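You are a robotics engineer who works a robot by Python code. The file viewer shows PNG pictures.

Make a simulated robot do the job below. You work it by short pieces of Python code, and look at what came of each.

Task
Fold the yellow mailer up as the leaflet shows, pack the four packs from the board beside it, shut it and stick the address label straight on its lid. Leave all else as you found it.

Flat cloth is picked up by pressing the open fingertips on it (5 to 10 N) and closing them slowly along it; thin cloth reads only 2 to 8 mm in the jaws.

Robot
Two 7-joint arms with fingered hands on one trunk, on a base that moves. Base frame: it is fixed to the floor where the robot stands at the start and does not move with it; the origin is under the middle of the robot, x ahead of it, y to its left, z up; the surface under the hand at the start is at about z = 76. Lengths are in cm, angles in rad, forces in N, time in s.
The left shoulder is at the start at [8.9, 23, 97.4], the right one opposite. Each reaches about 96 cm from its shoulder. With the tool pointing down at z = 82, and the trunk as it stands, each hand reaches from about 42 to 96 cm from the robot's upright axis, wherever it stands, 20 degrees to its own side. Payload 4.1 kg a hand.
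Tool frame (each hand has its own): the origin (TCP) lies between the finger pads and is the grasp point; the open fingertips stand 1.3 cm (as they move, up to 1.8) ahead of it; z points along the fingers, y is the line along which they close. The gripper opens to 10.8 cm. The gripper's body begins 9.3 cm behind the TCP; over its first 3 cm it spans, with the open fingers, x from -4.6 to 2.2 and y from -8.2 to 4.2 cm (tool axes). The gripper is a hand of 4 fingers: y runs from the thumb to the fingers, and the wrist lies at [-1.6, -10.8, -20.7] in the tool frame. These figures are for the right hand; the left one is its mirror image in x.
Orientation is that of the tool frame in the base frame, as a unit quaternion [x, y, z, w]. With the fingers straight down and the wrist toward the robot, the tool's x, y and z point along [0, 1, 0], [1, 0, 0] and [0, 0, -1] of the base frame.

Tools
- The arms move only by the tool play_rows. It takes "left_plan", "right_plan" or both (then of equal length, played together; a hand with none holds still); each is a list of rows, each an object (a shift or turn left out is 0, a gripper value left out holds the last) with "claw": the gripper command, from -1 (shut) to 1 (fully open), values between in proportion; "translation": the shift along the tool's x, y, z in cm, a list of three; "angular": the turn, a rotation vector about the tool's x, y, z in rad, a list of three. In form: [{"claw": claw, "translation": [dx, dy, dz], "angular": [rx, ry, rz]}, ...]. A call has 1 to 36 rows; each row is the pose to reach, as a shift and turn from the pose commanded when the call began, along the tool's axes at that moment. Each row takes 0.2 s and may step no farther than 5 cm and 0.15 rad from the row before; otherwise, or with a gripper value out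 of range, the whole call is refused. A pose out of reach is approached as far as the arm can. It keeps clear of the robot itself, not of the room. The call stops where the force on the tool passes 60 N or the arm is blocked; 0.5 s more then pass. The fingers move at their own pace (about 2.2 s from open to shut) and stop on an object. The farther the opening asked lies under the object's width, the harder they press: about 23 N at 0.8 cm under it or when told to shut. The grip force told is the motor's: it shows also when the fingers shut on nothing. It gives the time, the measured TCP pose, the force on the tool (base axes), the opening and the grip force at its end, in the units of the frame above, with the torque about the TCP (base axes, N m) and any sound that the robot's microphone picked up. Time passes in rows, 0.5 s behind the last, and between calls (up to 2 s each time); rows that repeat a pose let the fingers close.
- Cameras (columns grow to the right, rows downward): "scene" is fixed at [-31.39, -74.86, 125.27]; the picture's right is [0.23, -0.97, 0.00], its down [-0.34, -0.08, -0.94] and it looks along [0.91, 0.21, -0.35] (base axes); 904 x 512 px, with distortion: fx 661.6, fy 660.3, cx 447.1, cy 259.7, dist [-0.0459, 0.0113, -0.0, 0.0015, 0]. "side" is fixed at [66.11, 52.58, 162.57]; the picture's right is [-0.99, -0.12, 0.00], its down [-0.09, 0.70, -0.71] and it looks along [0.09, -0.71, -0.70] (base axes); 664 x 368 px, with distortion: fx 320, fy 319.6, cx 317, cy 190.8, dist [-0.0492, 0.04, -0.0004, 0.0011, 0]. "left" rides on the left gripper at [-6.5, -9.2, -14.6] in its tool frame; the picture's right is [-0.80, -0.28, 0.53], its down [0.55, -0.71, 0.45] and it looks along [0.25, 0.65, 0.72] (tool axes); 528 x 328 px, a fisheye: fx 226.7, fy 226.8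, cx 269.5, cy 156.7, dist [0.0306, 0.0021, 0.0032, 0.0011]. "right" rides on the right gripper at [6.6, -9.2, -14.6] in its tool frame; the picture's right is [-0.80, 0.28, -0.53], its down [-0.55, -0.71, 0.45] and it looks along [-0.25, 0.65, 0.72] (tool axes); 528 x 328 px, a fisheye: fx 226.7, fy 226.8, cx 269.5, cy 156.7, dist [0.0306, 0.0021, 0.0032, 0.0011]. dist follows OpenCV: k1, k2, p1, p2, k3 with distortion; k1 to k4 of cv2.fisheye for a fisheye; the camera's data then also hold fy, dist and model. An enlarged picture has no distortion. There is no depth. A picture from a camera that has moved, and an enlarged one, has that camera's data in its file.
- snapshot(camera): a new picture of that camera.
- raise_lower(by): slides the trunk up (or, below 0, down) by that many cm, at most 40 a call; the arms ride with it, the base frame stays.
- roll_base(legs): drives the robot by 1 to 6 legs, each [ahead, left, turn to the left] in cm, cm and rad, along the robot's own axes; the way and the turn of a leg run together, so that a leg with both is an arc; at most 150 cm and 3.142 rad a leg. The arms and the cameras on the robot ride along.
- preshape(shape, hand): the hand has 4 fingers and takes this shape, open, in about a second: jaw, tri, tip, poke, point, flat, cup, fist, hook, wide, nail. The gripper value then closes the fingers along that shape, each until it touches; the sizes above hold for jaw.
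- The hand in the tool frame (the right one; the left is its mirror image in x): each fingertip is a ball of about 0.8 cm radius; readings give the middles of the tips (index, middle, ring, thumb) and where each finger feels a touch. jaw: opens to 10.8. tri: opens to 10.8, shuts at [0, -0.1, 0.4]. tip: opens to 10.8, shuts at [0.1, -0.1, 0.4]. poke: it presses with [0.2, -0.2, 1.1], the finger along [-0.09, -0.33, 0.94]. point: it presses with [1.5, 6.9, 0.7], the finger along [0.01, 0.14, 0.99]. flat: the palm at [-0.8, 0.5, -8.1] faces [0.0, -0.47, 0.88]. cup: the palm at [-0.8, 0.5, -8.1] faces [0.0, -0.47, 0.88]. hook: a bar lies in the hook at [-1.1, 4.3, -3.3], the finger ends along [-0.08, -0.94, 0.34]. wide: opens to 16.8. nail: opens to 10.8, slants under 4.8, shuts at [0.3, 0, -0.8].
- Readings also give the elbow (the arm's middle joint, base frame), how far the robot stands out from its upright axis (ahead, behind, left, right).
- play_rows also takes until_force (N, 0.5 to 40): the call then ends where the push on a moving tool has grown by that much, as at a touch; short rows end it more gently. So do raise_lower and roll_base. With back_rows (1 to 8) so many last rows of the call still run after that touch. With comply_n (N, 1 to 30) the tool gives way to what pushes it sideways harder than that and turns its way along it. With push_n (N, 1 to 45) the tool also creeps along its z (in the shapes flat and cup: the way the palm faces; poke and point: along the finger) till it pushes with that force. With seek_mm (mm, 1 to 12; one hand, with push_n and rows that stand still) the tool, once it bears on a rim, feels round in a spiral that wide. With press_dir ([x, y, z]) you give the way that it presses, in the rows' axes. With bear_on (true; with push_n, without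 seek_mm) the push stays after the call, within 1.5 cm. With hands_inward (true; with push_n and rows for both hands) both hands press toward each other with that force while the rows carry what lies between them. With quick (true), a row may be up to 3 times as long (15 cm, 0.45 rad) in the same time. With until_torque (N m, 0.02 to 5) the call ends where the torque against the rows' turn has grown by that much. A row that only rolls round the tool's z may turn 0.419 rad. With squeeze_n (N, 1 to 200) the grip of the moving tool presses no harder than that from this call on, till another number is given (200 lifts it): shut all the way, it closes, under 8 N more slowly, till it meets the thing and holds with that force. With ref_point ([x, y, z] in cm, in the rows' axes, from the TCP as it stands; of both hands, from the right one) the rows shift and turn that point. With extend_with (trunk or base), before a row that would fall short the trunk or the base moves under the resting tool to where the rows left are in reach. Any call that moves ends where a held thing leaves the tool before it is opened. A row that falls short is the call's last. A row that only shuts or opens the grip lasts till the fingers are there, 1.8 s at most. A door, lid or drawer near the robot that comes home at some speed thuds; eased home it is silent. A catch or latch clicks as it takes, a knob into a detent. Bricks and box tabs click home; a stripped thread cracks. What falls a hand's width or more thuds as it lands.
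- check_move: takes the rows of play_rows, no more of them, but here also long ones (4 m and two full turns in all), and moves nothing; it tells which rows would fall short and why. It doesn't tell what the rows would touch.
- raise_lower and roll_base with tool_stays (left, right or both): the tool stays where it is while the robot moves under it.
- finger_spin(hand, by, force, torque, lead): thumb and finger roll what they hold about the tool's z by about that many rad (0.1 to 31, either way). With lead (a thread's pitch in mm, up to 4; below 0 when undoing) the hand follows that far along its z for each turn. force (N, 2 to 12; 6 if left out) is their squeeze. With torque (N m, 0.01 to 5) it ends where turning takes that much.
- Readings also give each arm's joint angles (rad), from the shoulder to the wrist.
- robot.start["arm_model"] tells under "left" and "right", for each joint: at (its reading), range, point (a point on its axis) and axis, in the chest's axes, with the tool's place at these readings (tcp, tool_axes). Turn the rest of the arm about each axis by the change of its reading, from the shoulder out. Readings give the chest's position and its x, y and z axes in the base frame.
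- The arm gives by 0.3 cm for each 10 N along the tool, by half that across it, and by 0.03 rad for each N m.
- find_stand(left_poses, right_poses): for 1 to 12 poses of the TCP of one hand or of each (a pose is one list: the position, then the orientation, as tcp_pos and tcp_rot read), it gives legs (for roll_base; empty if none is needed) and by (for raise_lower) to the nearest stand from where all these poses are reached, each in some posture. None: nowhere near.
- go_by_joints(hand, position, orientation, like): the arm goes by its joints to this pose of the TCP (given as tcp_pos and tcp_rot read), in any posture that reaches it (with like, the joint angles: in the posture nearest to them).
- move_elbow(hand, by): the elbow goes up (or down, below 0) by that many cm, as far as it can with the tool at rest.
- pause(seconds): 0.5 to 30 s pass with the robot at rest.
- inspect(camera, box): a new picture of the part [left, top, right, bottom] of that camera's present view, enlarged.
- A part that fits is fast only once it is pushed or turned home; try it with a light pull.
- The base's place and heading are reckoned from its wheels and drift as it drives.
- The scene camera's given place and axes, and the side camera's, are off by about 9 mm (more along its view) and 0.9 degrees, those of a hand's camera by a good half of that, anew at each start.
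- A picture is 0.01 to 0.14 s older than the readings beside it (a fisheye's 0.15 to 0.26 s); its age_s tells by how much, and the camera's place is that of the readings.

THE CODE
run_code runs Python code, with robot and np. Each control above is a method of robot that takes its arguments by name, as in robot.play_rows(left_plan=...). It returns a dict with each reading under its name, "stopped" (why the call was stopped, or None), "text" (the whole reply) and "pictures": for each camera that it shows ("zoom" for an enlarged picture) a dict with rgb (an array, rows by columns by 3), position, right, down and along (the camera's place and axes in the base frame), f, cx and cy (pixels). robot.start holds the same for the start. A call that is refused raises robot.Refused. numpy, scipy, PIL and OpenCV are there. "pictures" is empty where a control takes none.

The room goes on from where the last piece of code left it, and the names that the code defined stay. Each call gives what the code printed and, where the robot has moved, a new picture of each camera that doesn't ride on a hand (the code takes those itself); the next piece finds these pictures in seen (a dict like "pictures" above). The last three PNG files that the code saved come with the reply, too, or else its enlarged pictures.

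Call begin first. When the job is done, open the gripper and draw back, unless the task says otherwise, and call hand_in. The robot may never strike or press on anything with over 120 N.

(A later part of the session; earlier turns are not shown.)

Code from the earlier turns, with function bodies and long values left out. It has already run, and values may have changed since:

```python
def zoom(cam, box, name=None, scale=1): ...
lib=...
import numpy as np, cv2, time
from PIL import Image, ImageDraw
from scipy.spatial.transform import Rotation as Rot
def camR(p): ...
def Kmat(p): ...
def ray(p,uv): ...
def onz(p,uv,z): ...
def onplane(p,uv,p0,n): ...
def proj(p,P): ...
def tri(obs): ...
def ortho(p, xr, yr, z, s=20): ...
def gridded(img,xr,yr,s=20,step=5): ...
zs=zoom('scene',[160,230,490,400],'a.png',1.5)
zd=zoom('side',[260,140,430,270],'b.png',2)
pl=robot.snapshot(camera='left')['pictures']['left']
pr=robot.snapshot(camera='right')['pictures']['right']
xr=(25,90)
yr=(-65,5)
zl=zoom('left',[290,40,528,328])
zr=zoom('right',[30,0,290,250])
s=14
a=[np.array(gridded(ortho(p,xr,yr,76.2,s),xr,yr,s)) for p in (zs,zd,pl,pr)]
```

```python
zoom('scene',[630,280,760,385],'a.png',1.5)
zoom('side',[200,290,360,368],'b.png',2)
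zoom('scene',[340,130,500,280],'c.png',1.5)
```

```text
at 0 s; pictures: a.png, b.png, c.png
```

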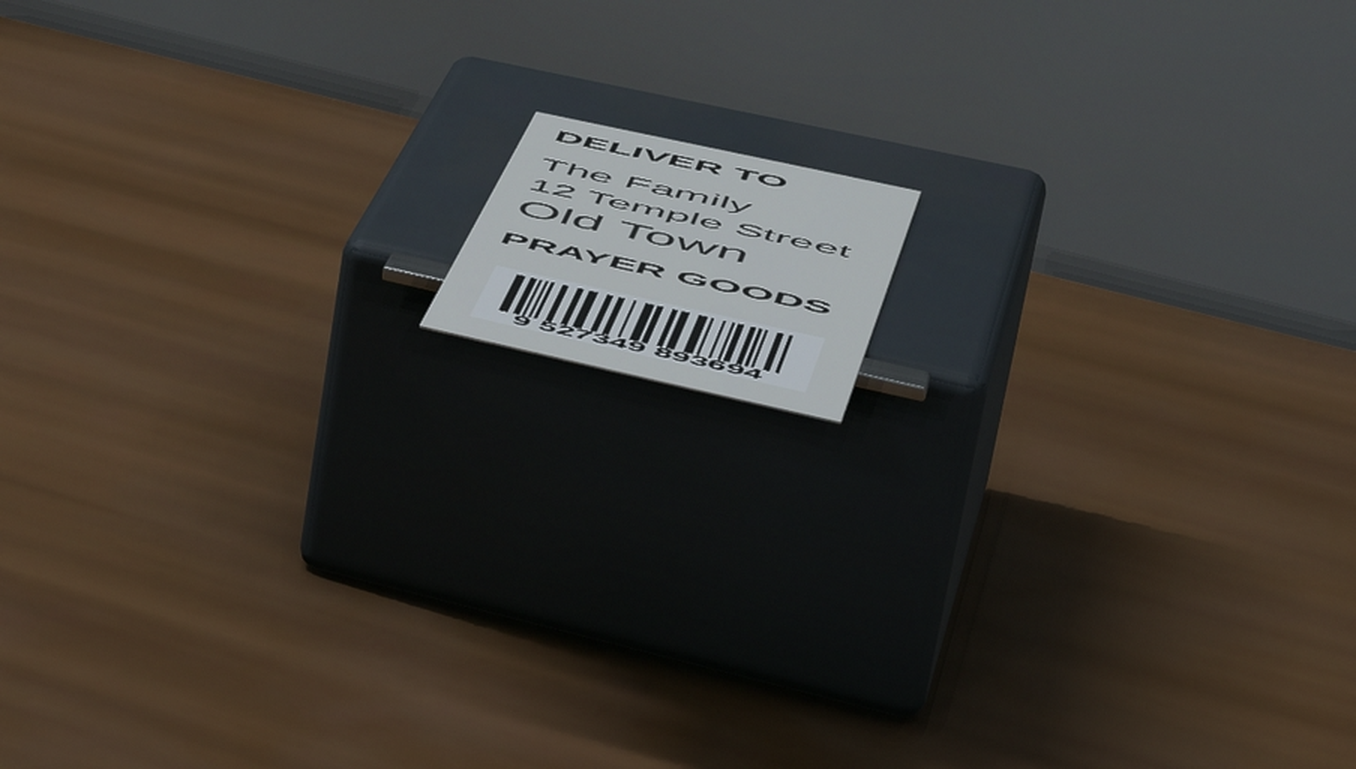

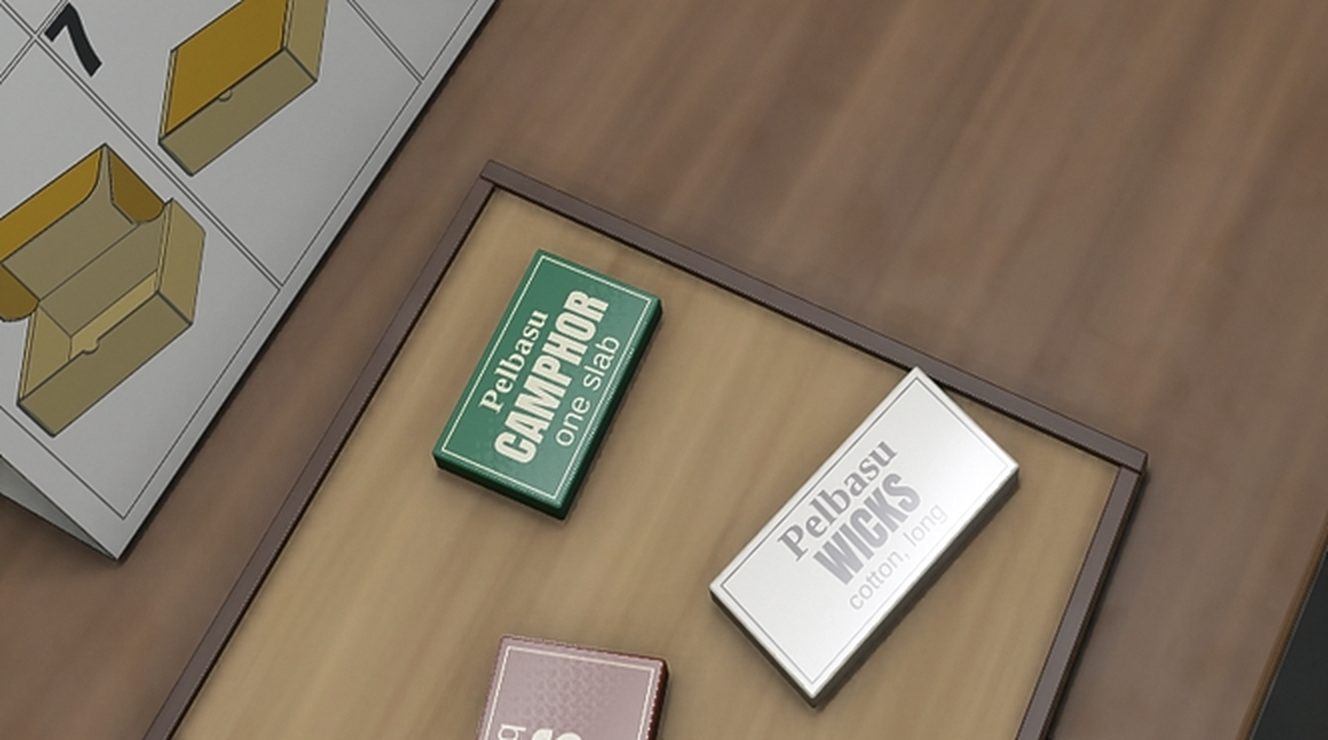

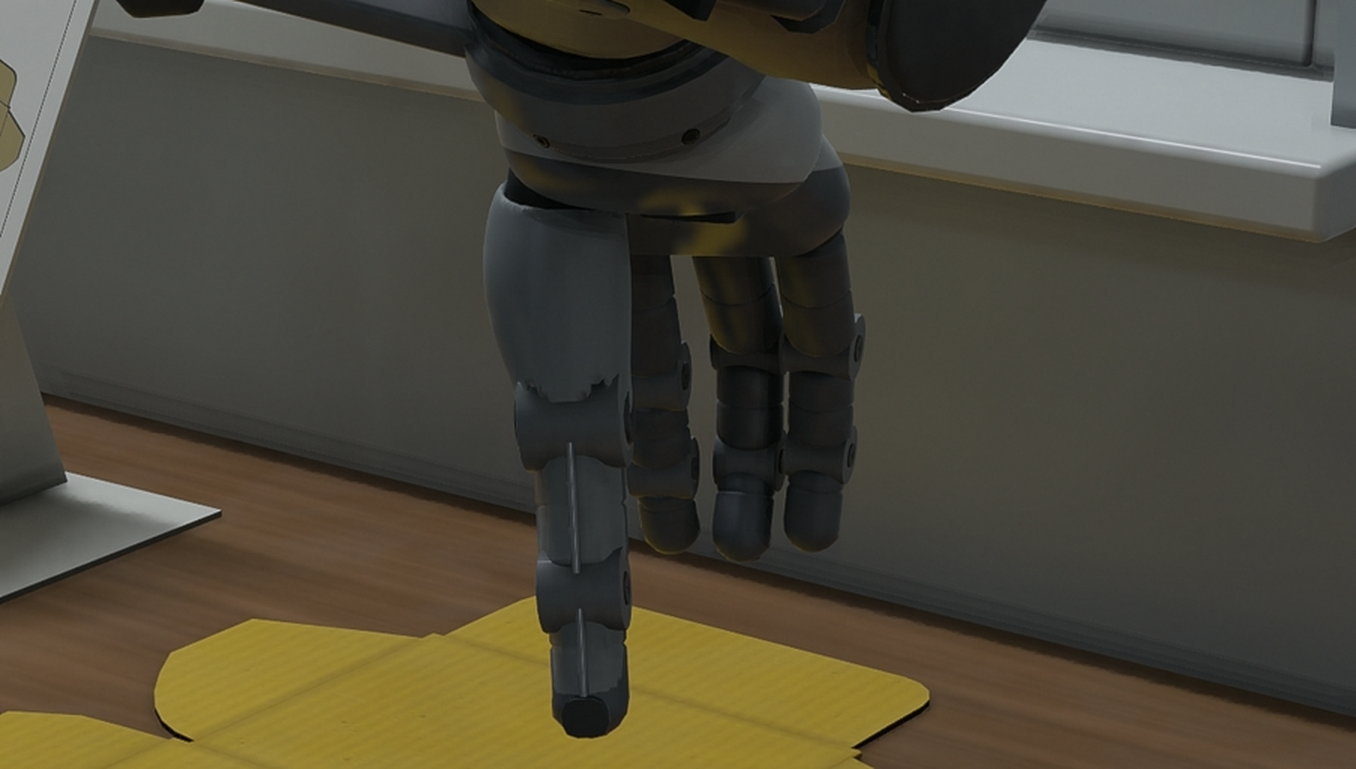

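```python
ps=robot.start['pictures']['scene']; pd=robot.start['pictures']['side']
xr=(-50,130);yr=(-150,90);s=4
a=[np.array(gridded(ortho(p,xr,yr,76.2,s),xr,yr,s,20)) for p in (ps,pd)]
Image.fromarray(np.hstack(a)).save('a.png')
a=[np.array(gridded(ortho(p,xr,yr,76.2,s),xr,yr,s,20)) for p in (pl,pr)]
Image.fromarray(np.hstack(a)).save('b.png')
zoom('side',[400,40,664,368],'c.png',2)
```

```text
at 0 s; pictures: a.png, b.png, c.png
```

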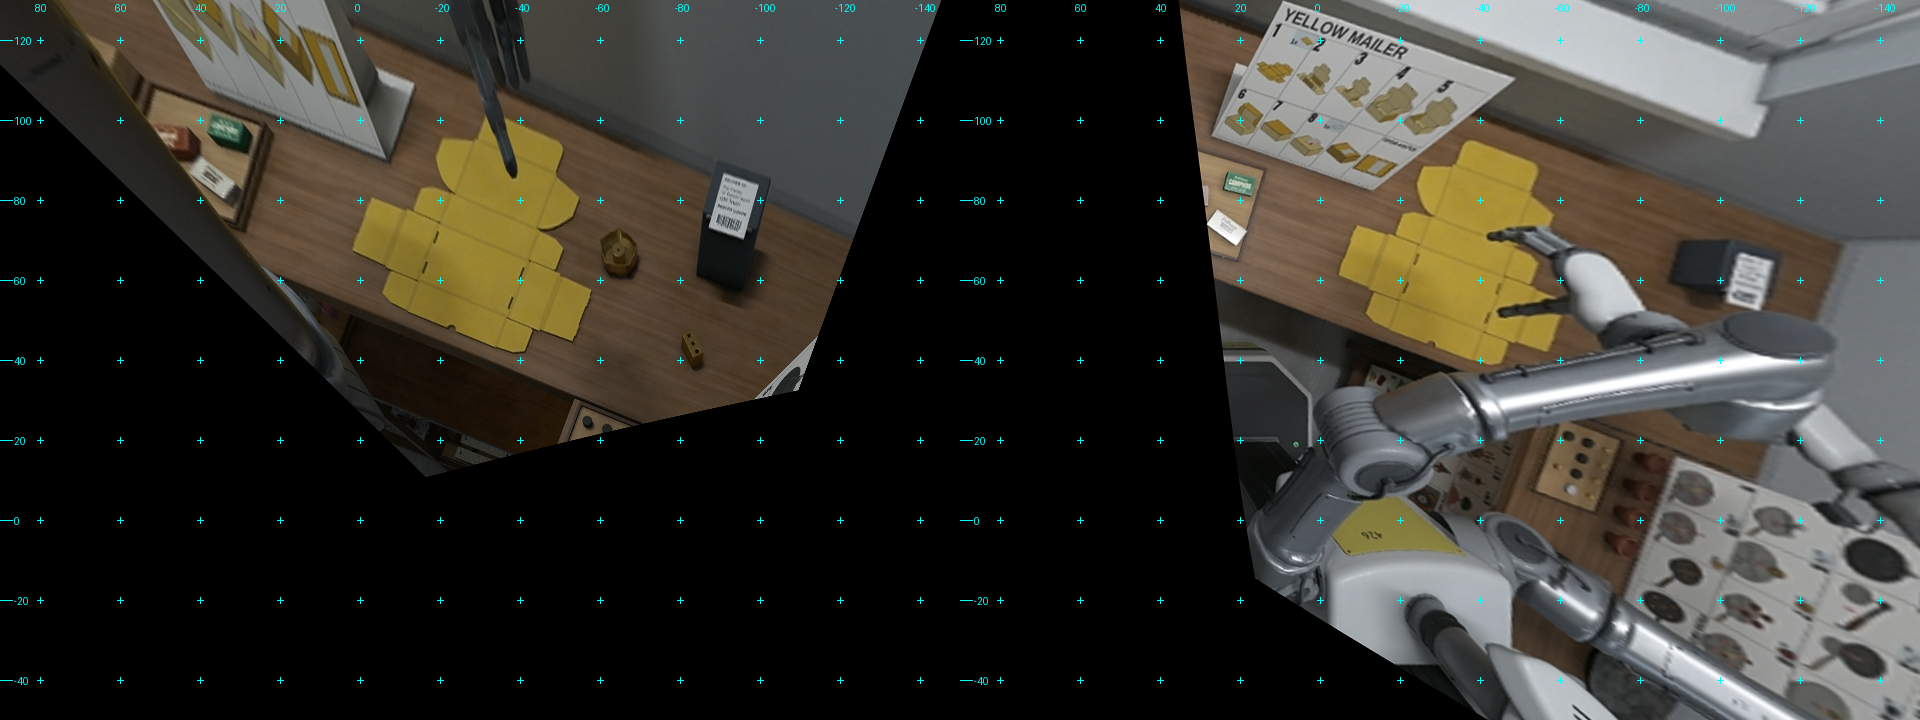

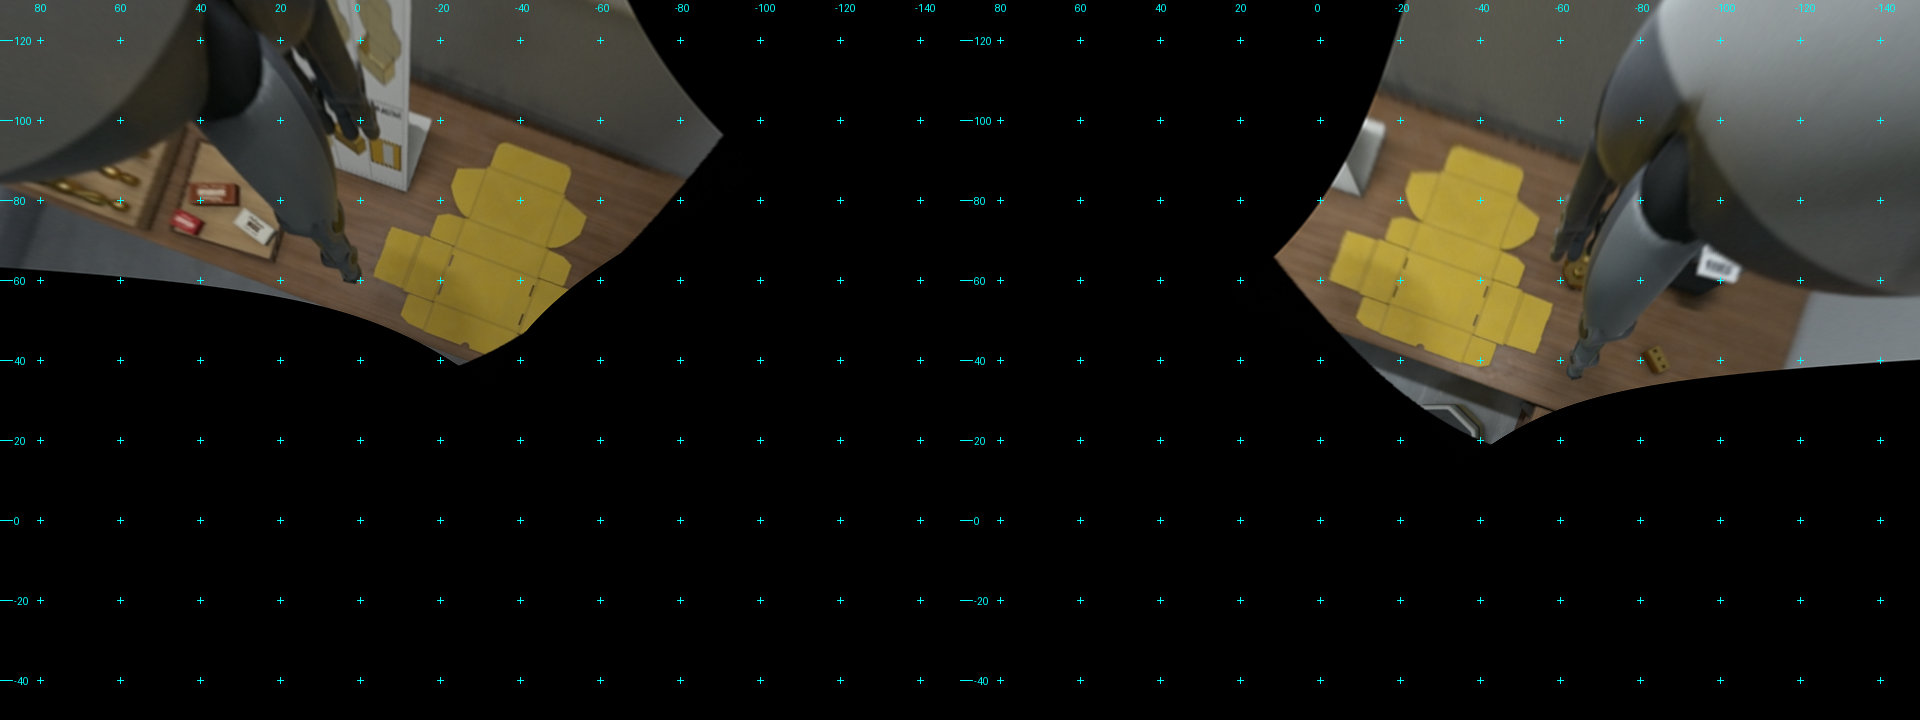

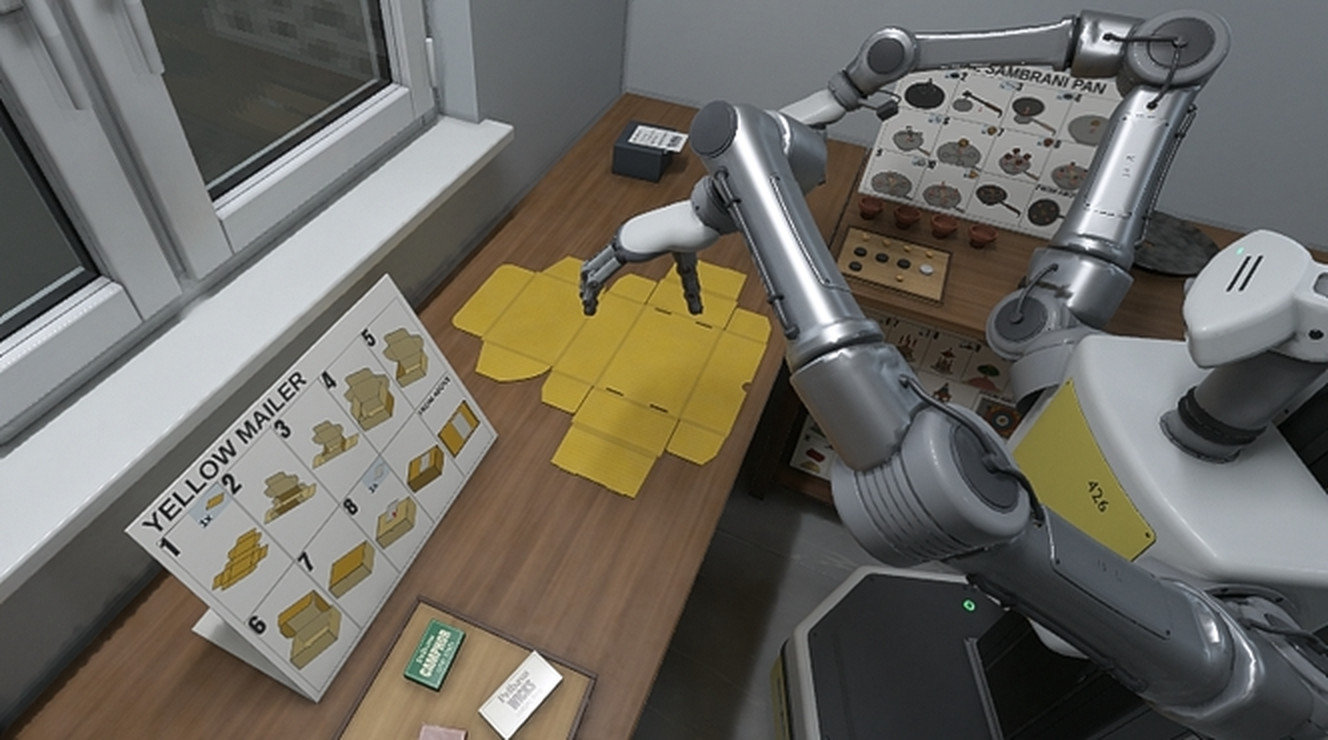

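```python
lib2 = r'''
AM=robot.start['arm_model']
def fk(hand,q,chest=None,full=False):
    m=AM[hand]; R=np.eye(3); t=np.zeros(3); pts=[];axs=[]
    for i in range(7):
        a=np.array(m['axis'][i]);a=a/np.linalg.norm(a);p=np.array(m['point'][i])
        pts.append(R@p+t);axs.append(R@a)
        Ri=Rot.from_rotvec(a*(q[i]-m['at'][i])).as_matrix()
        t=R@(p-Ri@p)+t; R=R@Ri
    P=R@np.array(m['tcp'])+t; T=R@np.array(m['tool_axes']).T
    pts=np.array(pts);axs=np.array(axs)
    if chest is not None:
        cp,cR=chest
        P=cR@P+cp;T=cR@T;pts=pts@cR.T+cp;axs=axs@cR.T
    return (P,T,pts,axs) if full else (P,T)
def chest_of(r): return np.array(r['chest position'],float),np.array(r['chest axes'],float).T
def ik(hand,P,T,chest,q0,iters=60,qpref=None,wp=0.02):
    rg=np.array(AM[hand]['range']);q=np.array(q0,float).copy()
    for it in range(iters):
        p,t,pts,axs=fk(hand,q,chest,True)
        e=np.r_[(P-p)/30,Rot.from_matrix(T@t.T).as_rotvec()]
        J=np.vstack([np.cross(axs,p-pts).T/30,axs.T])
        mid=rg.mean(1);half=(rg[:,1]-rg[:,0])/2
        g=-0.15*((q-mid)/half)**5
        if qpref is not None: g=g+wp*(qpref-q)
        act=np.ones(7,bool)
        for _ in range(3):
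            Ja=J*act
            Jp=Ja.T@np.linalg.inv(Ja@Ja.T+1e-3*np.eye(6))
            dq=Jp@e+(np.eye(7)-Jp@Ja)@(g*act)*(it<iters-10)
            bad=((q+dq<rg[:,0]+.02)&(dq<0))|((q+dq>rg[:,1]-.02)&(dq>0))
            if not (bad&act).any():break
            act&=~bad
        n=np.abs(dq).max()
        if n>0.3:dq*=0.3/n
        q=np.clip(q+dq,rg[:,0]+.02,rg[:,1]-.02)
    p,t,pts,axs=fk(hand,q,chest,True)
    return q,np.linalg.norm(P-p),np.linalg.norm(Rot.from_matrix(T@t.T).as_rotvec()),pts
'''
open('lib2.py','w').write(lib2); exec(lib2)
S=robot.start
for h in ('left','right'):
    P,T,pts,axs=fk(h,S[h+'_joint angles'],chest_of(S),True)
    print(P,S[h+'_tcp_pos'],Rot.from_matrix(T).as_quat());print(pts); print('last axis in tool',T.T@axs[6], 'wrist',T.T@(pts[5]-P),T.T@(pts[6]-P))
    P,T,pts,axs=fk(h,np.zeros(7),None,True); print('zero',P);print(T);print(np.c_[pts,axs])
print(robot.start['text'][:200])
print([m for m in dir(robot) if not m.startswith('_')])
```

```text
[ 62.7  -11.9  105.69] [62.96, -12.17, 105.36] [0.71 0.71 0.   0.  ]
[[  7.04  16.62  94.34]
 [  8.94  23.02  97.43]
 [ 18.87  23.06 103.2 ]
 [ 41.83  20.01 117.04]
 [ 48.14  12.41 121.93]
 [ 51.8  -10.25 126.34]
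 [ 55.13 -10.26 121.96]]
last axis in tool [ 0.  -0.6 -0.8] wrist [  1.62 -10.82 -20.69] [  1.62  -7.51 -16.31]
zero [  3.21  28.82 -94.36]
[[-0.   0.8 -0.6]
 [ 1.  -0.  -0. ]
 [-0.  -0.6 -0.8]]
[[  6.73  16.78   0.01   0.    -0.96  -0.29]
 [  6.74  24.14  -0.01   1.     0.     0.  ]
 [  6.76  24.11 -11.49  -0.     0.     1.  ]
 [ 10.    24.05 -38.28   0.    -1.     0.  ]
 [  6.88  24.03 -48.85  -0.     0.     1.  ]
 [  6.95  30.49 -71.32   0.    -1.     0.  ]
 [  6.97  30.48 -76.81  -0.     0.     1.  ]]
[ 40.26 -54.04  97.7 ] [40.48, -54.34, 97.4] [0.71 0.71 0.   0.  ]
[[  7.04 -16.52  94.34]
 [  8.25 -23.76  94.69]
 [  4.13 -30.39 103.12]
 [ -2.87 -47.59 122.7 ]
 [  6.43 -53.5  122.14]
 [ 29.4  -55.63 118.39]
 [ 32.71 -55.64 114.  ]]
last axis in tool [-0.   0.6  0.8] wrist [ -1.61 -10.82 -20.71] [ -1.62  -7.51 -16.31]
zero [  3.18 -28.8  -94.24]
[[-0.   0.8 -0.6]
 [ 1.  -0.  -0. ]
 [-0.  -0.6 -0.8]]
[[  6.73 -16.36   0.09  -0.    -0.95   0.3 ]
 [  6.72 -23.71   0.1   -1.    -0.    -0.  ]
 [  6.76 -23.73 -11.38   0.    -0.    -1.  ]
 [  9.99 -23.79 -38.18   0.    -1.     0.  ]
 [  6.87 -23.81 -48.75   0.    -0.    -1.  ]
 [  6.93 -30.38 -71.18  -0.    -1.     0.  ]
 [  6.94 -30.39 -76.68   0.    -0.    -1.  ]]
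clock: 0.0
left_tcp_pos: [62.96, -12.17, 105.36]
left_tcp_rot: [0.706, 0.708, 0.0, -0.001]
left_force: [-0.4, -0.2, -0.2]
left_wrist_torque: [0.02, -0.02, -0.01]
left_width: 10.76
left_grip_force: 0.0
['Refused', 'start']
at 0 s; pictures: none, as the robot has not moved
```

```python
r=robot.raise_lower(by=20); print(r['stopped'])
r=robot.roll_base(legs=[[0,0,-0.36]]); print(r['text'])
S=r
```

```text
None
clock: 4.7
left_tcp_pos: [54.88, -33.47, 125.34]
left_tcp_rot: [0.821, 0.57, 0.0, -0.002]
left_force: [-0.6, 1.0, 0.1]
left_wrist_torque: [0.0, 0.05, 0.0]
left_width: 10.76
left_grip_force: 0.1
left_shape: jaw
left_fingertips: [[-0.89, 6.11, 0.43], [0.97, 6.25, 0.33], [2.79, 6.18, 0.02], [0.7, -6.08, 0.2]]
left_joint angles: [2.077, 0.452, -1.173, 1.059, -1.742, 1.63, -2.098]
left_elbow: [45.82, 4.08, 136.9]
right_tcp_pos: [19.03, -64.9, 117.42]
right_tcp_rot: [0.821, 0.57, 0.0, -0.001]
right_force: [-0.3, 0.9, -0.1]
right_wrist_torque: [0.02, -0.01, 0.02]
right_width: 10.77
right_grip_force: 0.1
right_shape: jaw
right_fingertips: [[0.9, 6.11, 0.35], [-0.95, 6.27, 0.4], [-2.82, 6.18, -0.04], [-0.66, -6.07, 0.23]]
right_joint angles: [0.593, 2.569, -0.948, 1.892, -0.447, 0.724, 2.594]
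right_elbow: [-19.5, -43.39, 142.76]
trunk travel left (down, up): [-64.9, 29.1]
robot x, y, heading: [0.05, 0.22, -0.357]
stands out: [71.3, 28.9, 29.9, 67.1]
chest position: [0.14, -0.36, 114.19]
chest axes: [[0.9366, -0.3504, -0.0034], [0.3504, 0.9366, 0.0016], [0.0026, -0.0027, 1.0]]
at 5 s; pictures: scene, side
```

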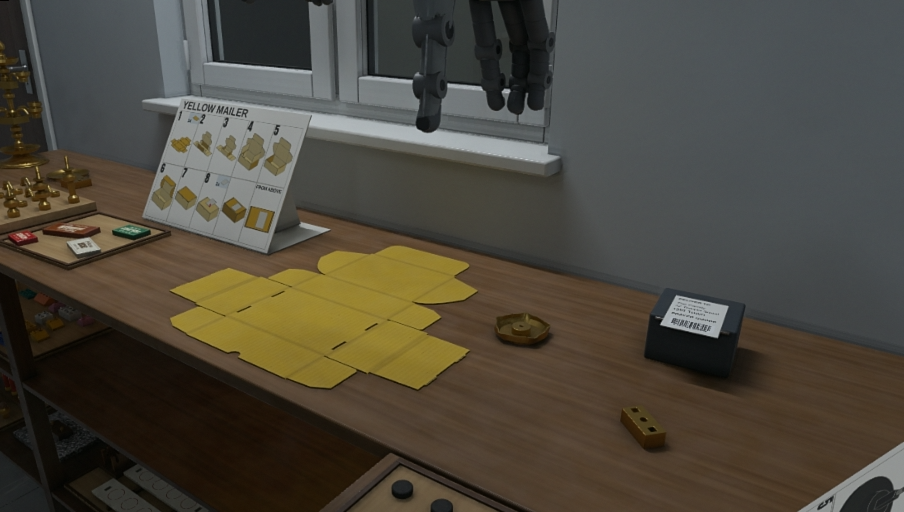

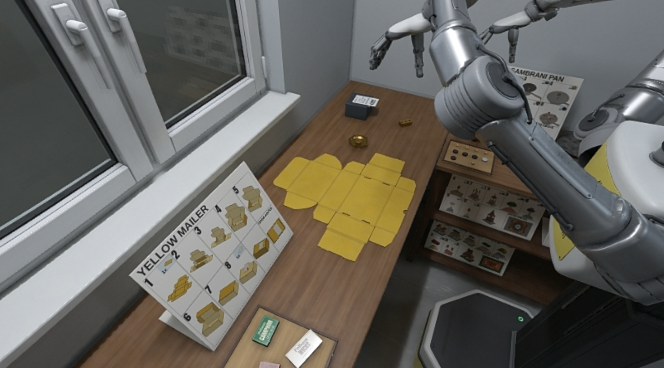

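```python
lib3 = r'''
YAW=-0.358
RW=Rot.from_euler('z',YAW).as_matrix()   # W -> base
def toW(p): return np.array(p,float)@RW
def toB(p): return np.array(p,float)@RW.T
TD=np.array([[0,1,0],[1,0,0],[0,0,-1.]]).T
def rx(d): return Rot.from_euler('x',d,degrees=True).as_matrix()
def ry(d): return Rot.from_euler('y',d,degrees=True).as_matrix()
def rz(d): return Rot.from_euler('z',d,degrees=True).as_matrix()
def unit(v): v=np.array(v,float); return v/np.linalg.norm(v)
def ori(yaw=0,pitch=0,roll=0):
    # yaw: about vertical (left +); pitch: fingers swing forward (+) ; roll: fingers swing to the left (+)
    return rz(yaw)@rx(roll)@ry(-pitch)@TD
HN={'l':'left','r':'right','left':'left','right':'right'}
LOG=[]
def upd(r):
    global S
    if 'left_tcp_pos' in r: S=r; LOG.append({k:v for k,v in r.items() if k!='pictures'})
    return r
def pose(h,r=None):
    r=r or S;h=HN[h]
    return toW(r[h+'_tcp_pos']),RW.T@Rot.from_quat(r[h+'_tcp_rot']).as_matrix()
def chestW(r=None):
    cp,cR=chest_of(r or S); return toW(cp),RW.T@cR
def tips(h,r=None):
    r=r or S;P,T=pose(h,r); return P+np.array(r[HN[h]+'_fingertips'])@T.T
def force(h,r=None): return toW((r or S)[HN[h]+'_force'])
def ypr(T):
    e=Rot.from_matrix(T@TD.T).as_euler('ZXY',degrees=True); return np.array([e[0],-e[2],e[1]])
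KNOWN=('clock','left_','right_','trunk travel','robot x','stands out','chest ')
def extra(r):
    return [l for l in r['text'].split('\n') if (not l.startswith(KNOWN)) or any(w in l.split(':')[0] for w in ('touch','feel','mean','sound'))]
def st(hs='lr',r=None,tip=True):
    r=r or S
    for h in hs:
        H=HN[h];P,T=pose(h,r)
        print(H[0],'P',P,'ypr',ypr(T).round(1),'F',force(h,r).round(1),'w',r[H+'_width'],'gf',r[H+'_grip_force'],r[H+'_shape'],'q',np.array(r[H+'_joint angles']),'elb',toW(r[H+'_elbow']).round(0))
        if tip: print('   tips',tips(h,r).round(2).tolist())
    e=extra(r)
    if r.get('stopped') or e: print('   >>',r.get('stopped'),e)
def interp(P0,T0,P1,T1,dp,da,ref=np.zeros(3)):
    rv=Rot.from_matrix(T0.T@T1).as_rotvec()
    A=P0+T0@ref;B=P1+T1@ref
    n=max(1,int(np.ceil(max(np.linalg.norm(B-A)/dp,np.linalg.norm(P1-P0)/dp,np.linalg.norm(rv)/da)-1e-6)))
    out=[]
    for i in range(1,n+1):
        T=T0@Rot.from_rotvec(rv*i/n).as_matrix(); out.append((A+(B-A)*i/n-T@ref,T))
    return out
def densify(h,wps,dp,da,ref):
    P,T=pose(h);out=[]
    for w in wps:
        T1=T if w[1] is None else w[1]
        P1=np.array(w[0],float)-T1@ref
        seg=interp(P,T,P1,T1,dp,da,ref)
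        c=w[2] if len(w)>2 else None
        out+=[(a,b,c) for a,b in seg];P,T=P1,T1
    return out
def rows_from(P0,T0,seq):
    rows=[]
    for P,T,c in seq:
        d={'translation':[float(x) for x in T0.T@(P-P0)],'angular':[float(x) for x in Rot.from_matrix(T0.T@T).as_rotvec()]}
        if c is not None:d['claw']=float(c)
        rows.append(d)
    return rows
def go(l=None,r=None,dp=3.0,da=0.11,lref=(0,0,0),rref=(0,0,0),hold=0,check=False,**kw):
    seqs={}
    for h,w,ref in (('left',l,lref),('right',r,rref)):
        if w is not None:
            if isinstance(w,tuple):w=[w]
            seqs[h]=densify(h,w,dp,da,np.array(ref,float))
    n=max(len(s) for s in seqs.values())+hold
    for h in seqs: seqs[h]=seqs[h]+[seqs[h][-1]]*(n-len(seqs[h]))
    base={h:pose(h) for h in seqs}
    if check:
        k=int(np.ceil(n/36)); idx=list(range(n-1,-1,-k))[::-1]
        res=robot.check_move(**{h+'_plan':rows_from(*base[h],[seqs[h][i] for i in idx]) for h in seqs}); print(res['text']); return res
    for i in range(0,n,36):
        res=upd(robot.play_rows(**{h+'_plan':rows_from(*base[h],seqs[h][i:i+36]) for h in seqs},**kw))
        if res['stopped']: break
        base={h:seqs[h][min(i+35,n-1)][:2] for h in seqs}
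    if res['stopped'] and 'until_force' not in kw: print('STOPPED',res['stopped'])
    return res
def g1(h,w,ref=(0,0,0),**kw):
    return go(**{h[0]:w,h[0]+'ref':ref},**kw)
def rel(h,d,**kw):
    P,T=pose(h); return g1(h,(P+np.array(d,float),T),**kw)
def claw(h,c,n=1,**kw):
    return upd(robot.play_rows(**{HN[h]+'_plan':[{'claw':float(c)}]*n},**kw))
def shape(h,s): return upd(robot.preshape(shape=s,hand=HN[h]))
def gj(h,P,T,like=None):
    kw={} if like is None else {'like':[float(x) for x in like]}
    return upd(robot.go_by_joints(hand=HN[h],position=[float(x) for x in toB(P)],orientation=[float(x) for x in Rot.from_matrix(RW@T).as_quat()],**kw))
CAL={}
def picW(p,cam,cal=True):
    q=dict(p)
    for k in ('position','right','down','along'): q[k]=toW(p[k])
    q['cam']=cam
    if cal and cam in CAL:
        R=camR(q);c=CAL[cam]
        q['position']=q['position']+R@c[:3]; R=R@Rot.from_rotvec(c[3:6]).as_matrix()
        q['right'],q['down'],q['along']=R.T
    return q
def snap(cam,name=None,scale=2,cal=True):
    p=picW(robot.snapshot(camera=cam)['pictures'][cam],cam,cal)
    if name: Image.fromarray(p['rgb']).resize((int(p['rgb'].shape[1]*scale),int(p['rgb'].shape[0]*scale)),Image.LANCZOS).save(name)
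    return p
def zoom(cam,box,name=None,scale=1,cal=True):
    p=picW(robot.inspect(camera=cam,box=[int(round(b)) for b in box])['pictures']['zoom'],cam,cal)
    if name: Image.fromarray(p['rgb']).resize((int(p['rgb'].shape[1]*scale),int(p['rgb'].shape[0]*scale)),Image.LANCZOS).save(name)
    return p
def postures(h,P,T,n=30,seed=0):
    H=HN[h];rg=np.array(AM[H]['range']);rs=np.random.RandomState(seed);out=[]
    for i in range(n):
        q,ep,ea,pts=ik(H,np.array(P,float),T,chestW(),rs.uniform(rg[:,0],rg[:,1]),80)
        if ep<0.1 and ea<0.01:
            m=np.min(np.minimum(q-rg[:,0],rg[:,1]-q))
            if not any(np.abs(q-o[1]).max()<0.35 for o in out): out.append((m,q,pts[3]))
    return sorted(out,key=lambda o:-o[0])
'''
open('lib3.py','w').write(lib3); exec(lib3)
upd(r); st()
for h,P in (('l',[60,12,100]),('r',[60,-28,100])):
    for o in postures(h,P,TD)[:8]: print(h,round(o[0],2),o[1],o[2].round(0))
```

```text
l P [ 63.13 -12.12 125.34] ypr [ 0.1 -0.2  0.1] F [-0.9  0.7  0.1] w 10.76 gf 0.1 jaw q [ 2.08  0.45 -1.17  1.06 -1.74  1.63 -2.1 ] elb [ 41.  20. 137.]
   tips [[69.24, -13.0, 124.89], [69.38, -11.14, 124.99], [69.31, -9.32, 125.31], [57.05, -11.42, 125.16]]
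r P [ 40.56 -54.12 117.42] ypr [ 0.1 -0.1  0.1] F [-0.6  0.7 -0.1] w 10.77 gf 0.1 jaw q [ 0.59  2.57 -0.95  1.89 -0.45  0.72  2.59] elb [ -3. -47. 143.]
   tips [[46.67, -53.21, 117.06], [46.83, -55.06, 117.01], [46.75, -56.93, 117.45], [34.49, -54.78, 117.2]]
l 0.6 [ 1.71  1.05 -1.47  1.91 -1.93  1.24 -1.81] [ 39.  44. 128.]
l 0.24 [ 1.53  1.06 -1.41  2.27  0.99 -1.39  1.64] [ 39.  46. 123.]
r 0.59 [ 1.64  1.43 -1.54  1.93 -1.83  1.02 -2.16] [ 28. -55. 128.]
r 0.59 [ 1.37  1.41 -1.19  1.93 -1.88  1.16 -2.21] [ 29. -56. 123.]
r 0.23 [ 1.06  1.34 -0.94  2.29  1.01 -1.35  1.23] [ 29. -57. 116.]
r 0.22 [ 1.37  1.44 -1.35  2.3   1.02 -1.17  1.34] [ 28. -56. 123.]
at 5 s; pictures: none, as the robot has not moved
```

```python
go(l=([60,14,110],TD)); st('l')
try:
    gj('r',[58,-32,112],TD,like=[1.5,1.4,-1.4,1.93,-1.85,1.1,-2.2]); st('r')
except robot.Refused as e: print(e)
```

```text
l P [ 59.7   14.18 110.13] ypr [ 0.1 -0.2  0.1] F [ 0.1 -1.1 -0.2] w 10.76 gf 0.0 jaw q [ 1.68  1.12 -1.19  1.86 -1.8   1.44 -2.01] elb [ 37.  47. 128.]
   tips [[65.81, 13.29, 109.68], [65.95, 15.15, 109.78], [65.87, 16.97, 110.1], [53.62, 14.87, 109.95]]
   >> None ["left joints allow a turn about the tool's z of: [0.698, -5.585]"]
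r P [ 57.97 -32.12 112.04] ypr [ 0.3 -0.1  0.2] F [0.3 0.5 0. ] w 10.77 gf 0.0 jaw q [ 1.61  1.57 -1.23  1.87 -1.61  1.25 -2.42] elb [ 23. -57. 128.]
   tips [[64.08, -31.19, 111.68], [64.25, -33.04, 111.62], [64.17, -34.91, 112.06], [51.9, -32.82, 111.82]]
at 14 s; pictures: scene, side
```

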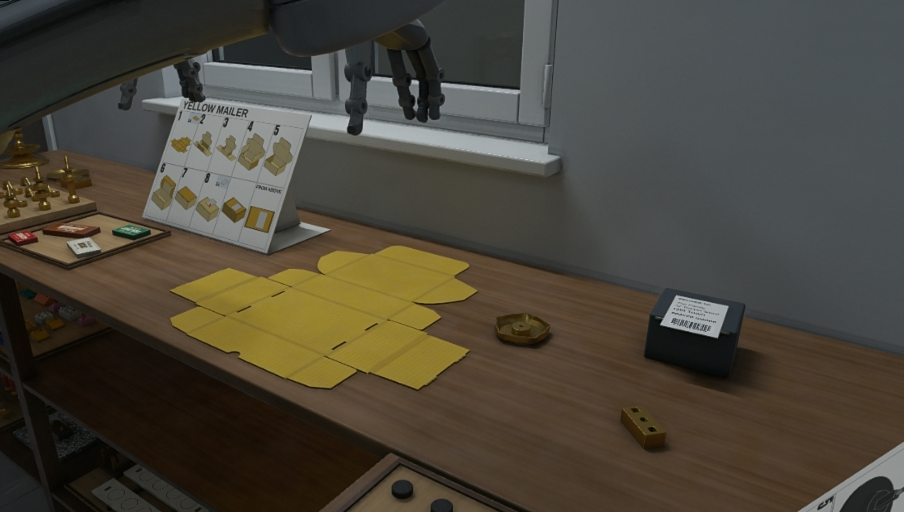

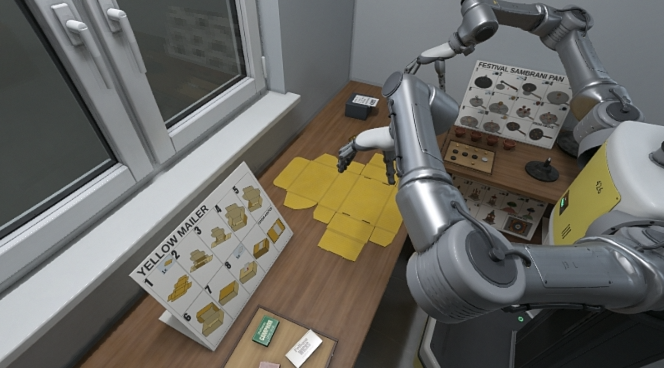

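```python
CP=[]
def cp(cam):
    robot.pause(seconds=0.5)
    p=snap(cam,cal=False); CP.append(p); return p
CP.append(zoom('scene',[160,230,490,400],cal=False))
cp('left');cp('right')
go(r=([62,-27,95],TD),l=([62,10,95],TD)); cp('left');cp('right')
go(r=([58,-28,90],ori(25,0,0)),l=([58,10,90],ori(-25,0,0))); cp('left');cp('right')
go(r=([72,-24,92],ori(50,-10,0)),l=([68,6,94],ori(-50,-10,0))); cp('left');cp('right')
go(r=([56,-34,100],ori(10,15,15)),l=([56,16,100],ori(-10,15,-15))); cp('left');cp('right')
st()
Image.fromarray(np.vstack([np.hstack([CP[1+2*i]['rgb'],CP[2+2*i]['rgb']]) for i in range(5)])).save('a.png')
```

```text
l P [ 56.23  16.17 100.08] ypr [-10.   15.1 -15.3] F [-0.6 -0.1 -0.6] w 10.76 gf 0.1 jaw q [ 1.3   1.37 -1.13  2.24 -2.2   0.94 -1.75] elb [ 30.  55. 122.]
   tips [[62.06, 14.59, 101.45], [62.48, 16.37, 101.09], [62.65, 18.2, 100.88], [50.54, 17.37, 98.18]]
r P [ 55.83 -33.88  99.9 ] ypr [10.2 15.5 15.5] F [ 0.4  0.4 -1. ] w 10.77 gf 0.1 jaw q [ 1.17  1.81 -1.32  2.04 -1.61  0.37 -2.55] elb [ 15. -60. 125.]
   tips [[61.63, -32.31, 101.39], [62.11, -34.03, 100.89], [62.25, -35.95, 100.78], [50.16, -35.05, 97.95]]
   >> None ["left joints allow a turn about the tool's z of: [0.524, -5.411]", "right joints allow a turn about the tool's z of: [0.0, 0.0]"]
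at 27 s; pictures: scene, side, a.png
```

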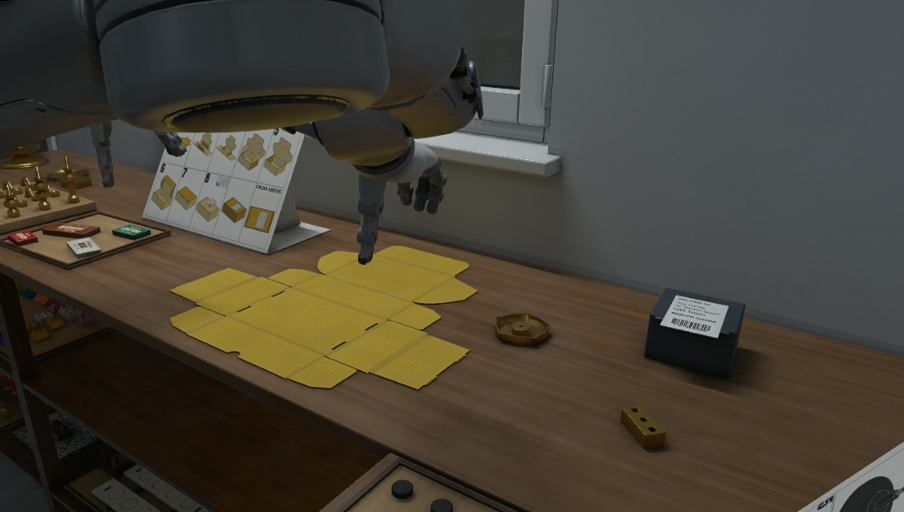

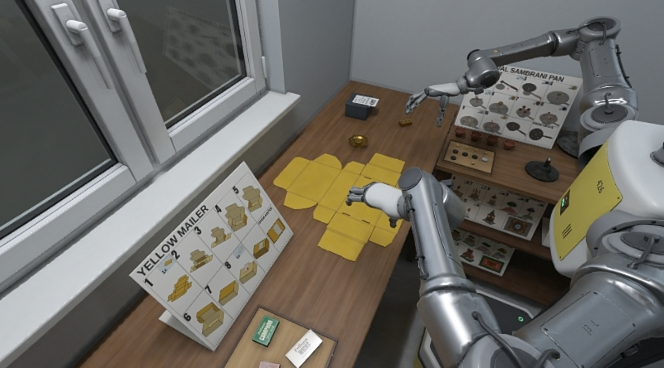

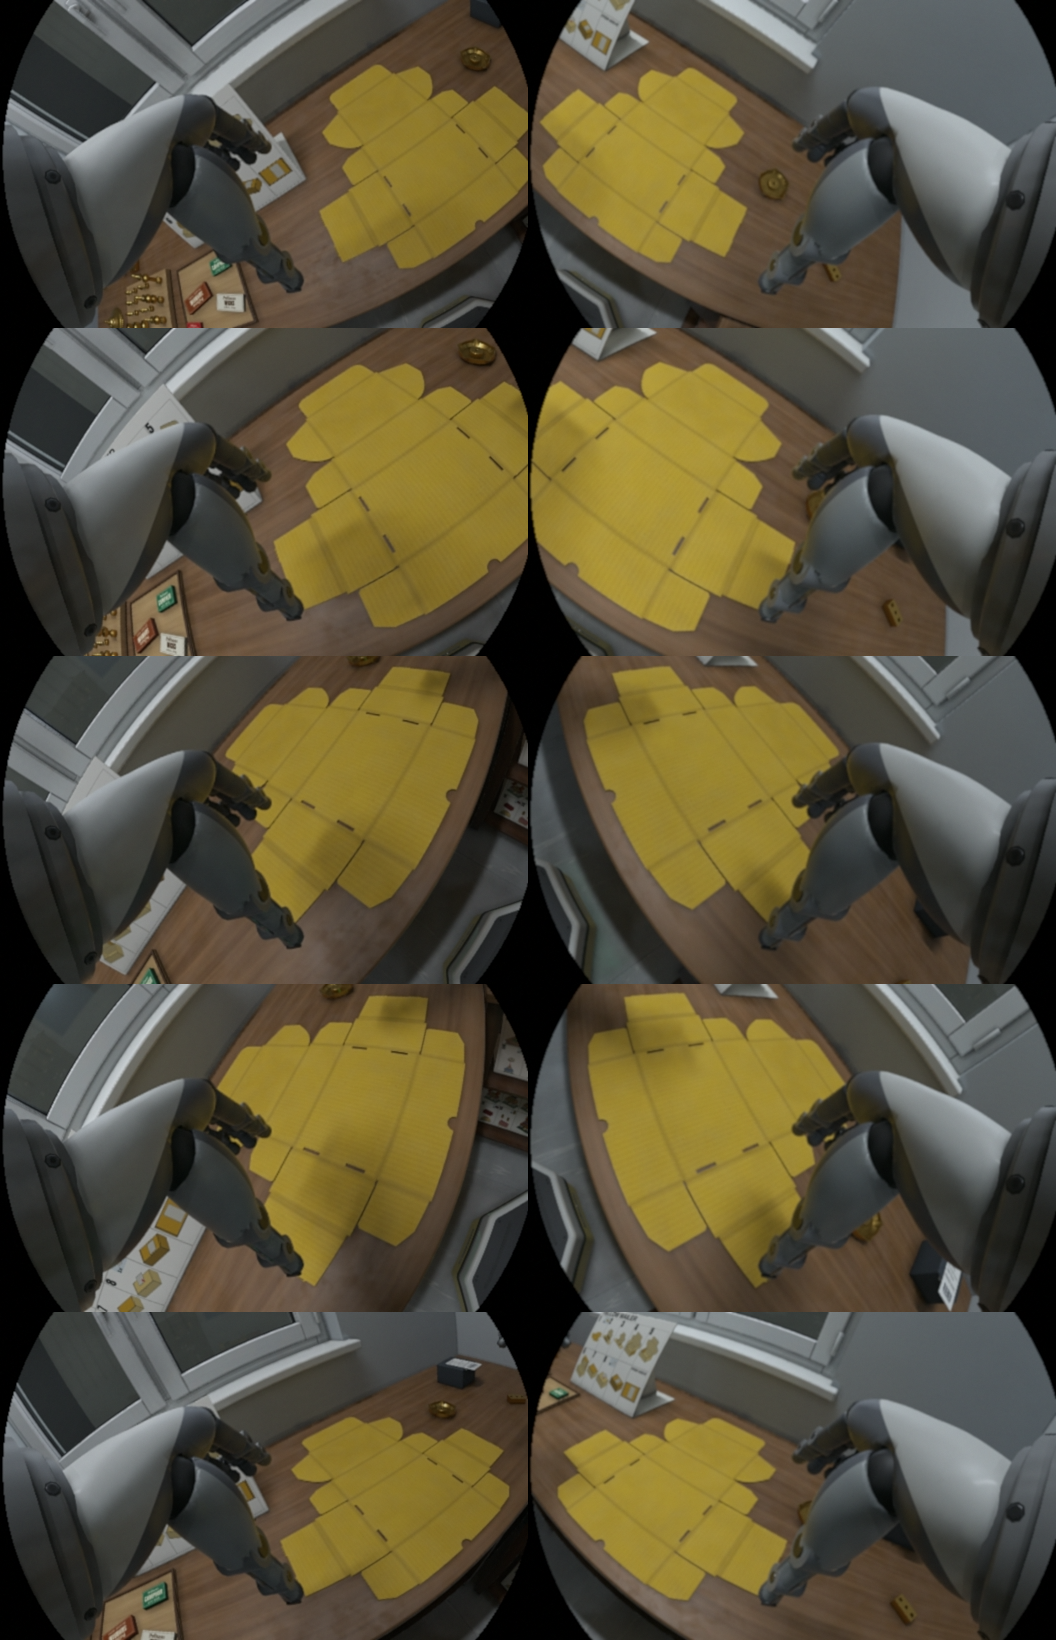

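```python
go(l=([52,28,100],ori(0,0,0)),r=([62,-32,100],TD))
cp('left');cp('right')
zsd=zoom('side',[265,145,425,270],cal=False); CP.append(zsd)
xr=(45,105);yr=(-42,22);s=22
gridded(ortho(zsd,xr,yr,76.3,s),xr,yr,s).save('a.png')
```

```text
at 29 s; pictures: scene, side, a.png
```

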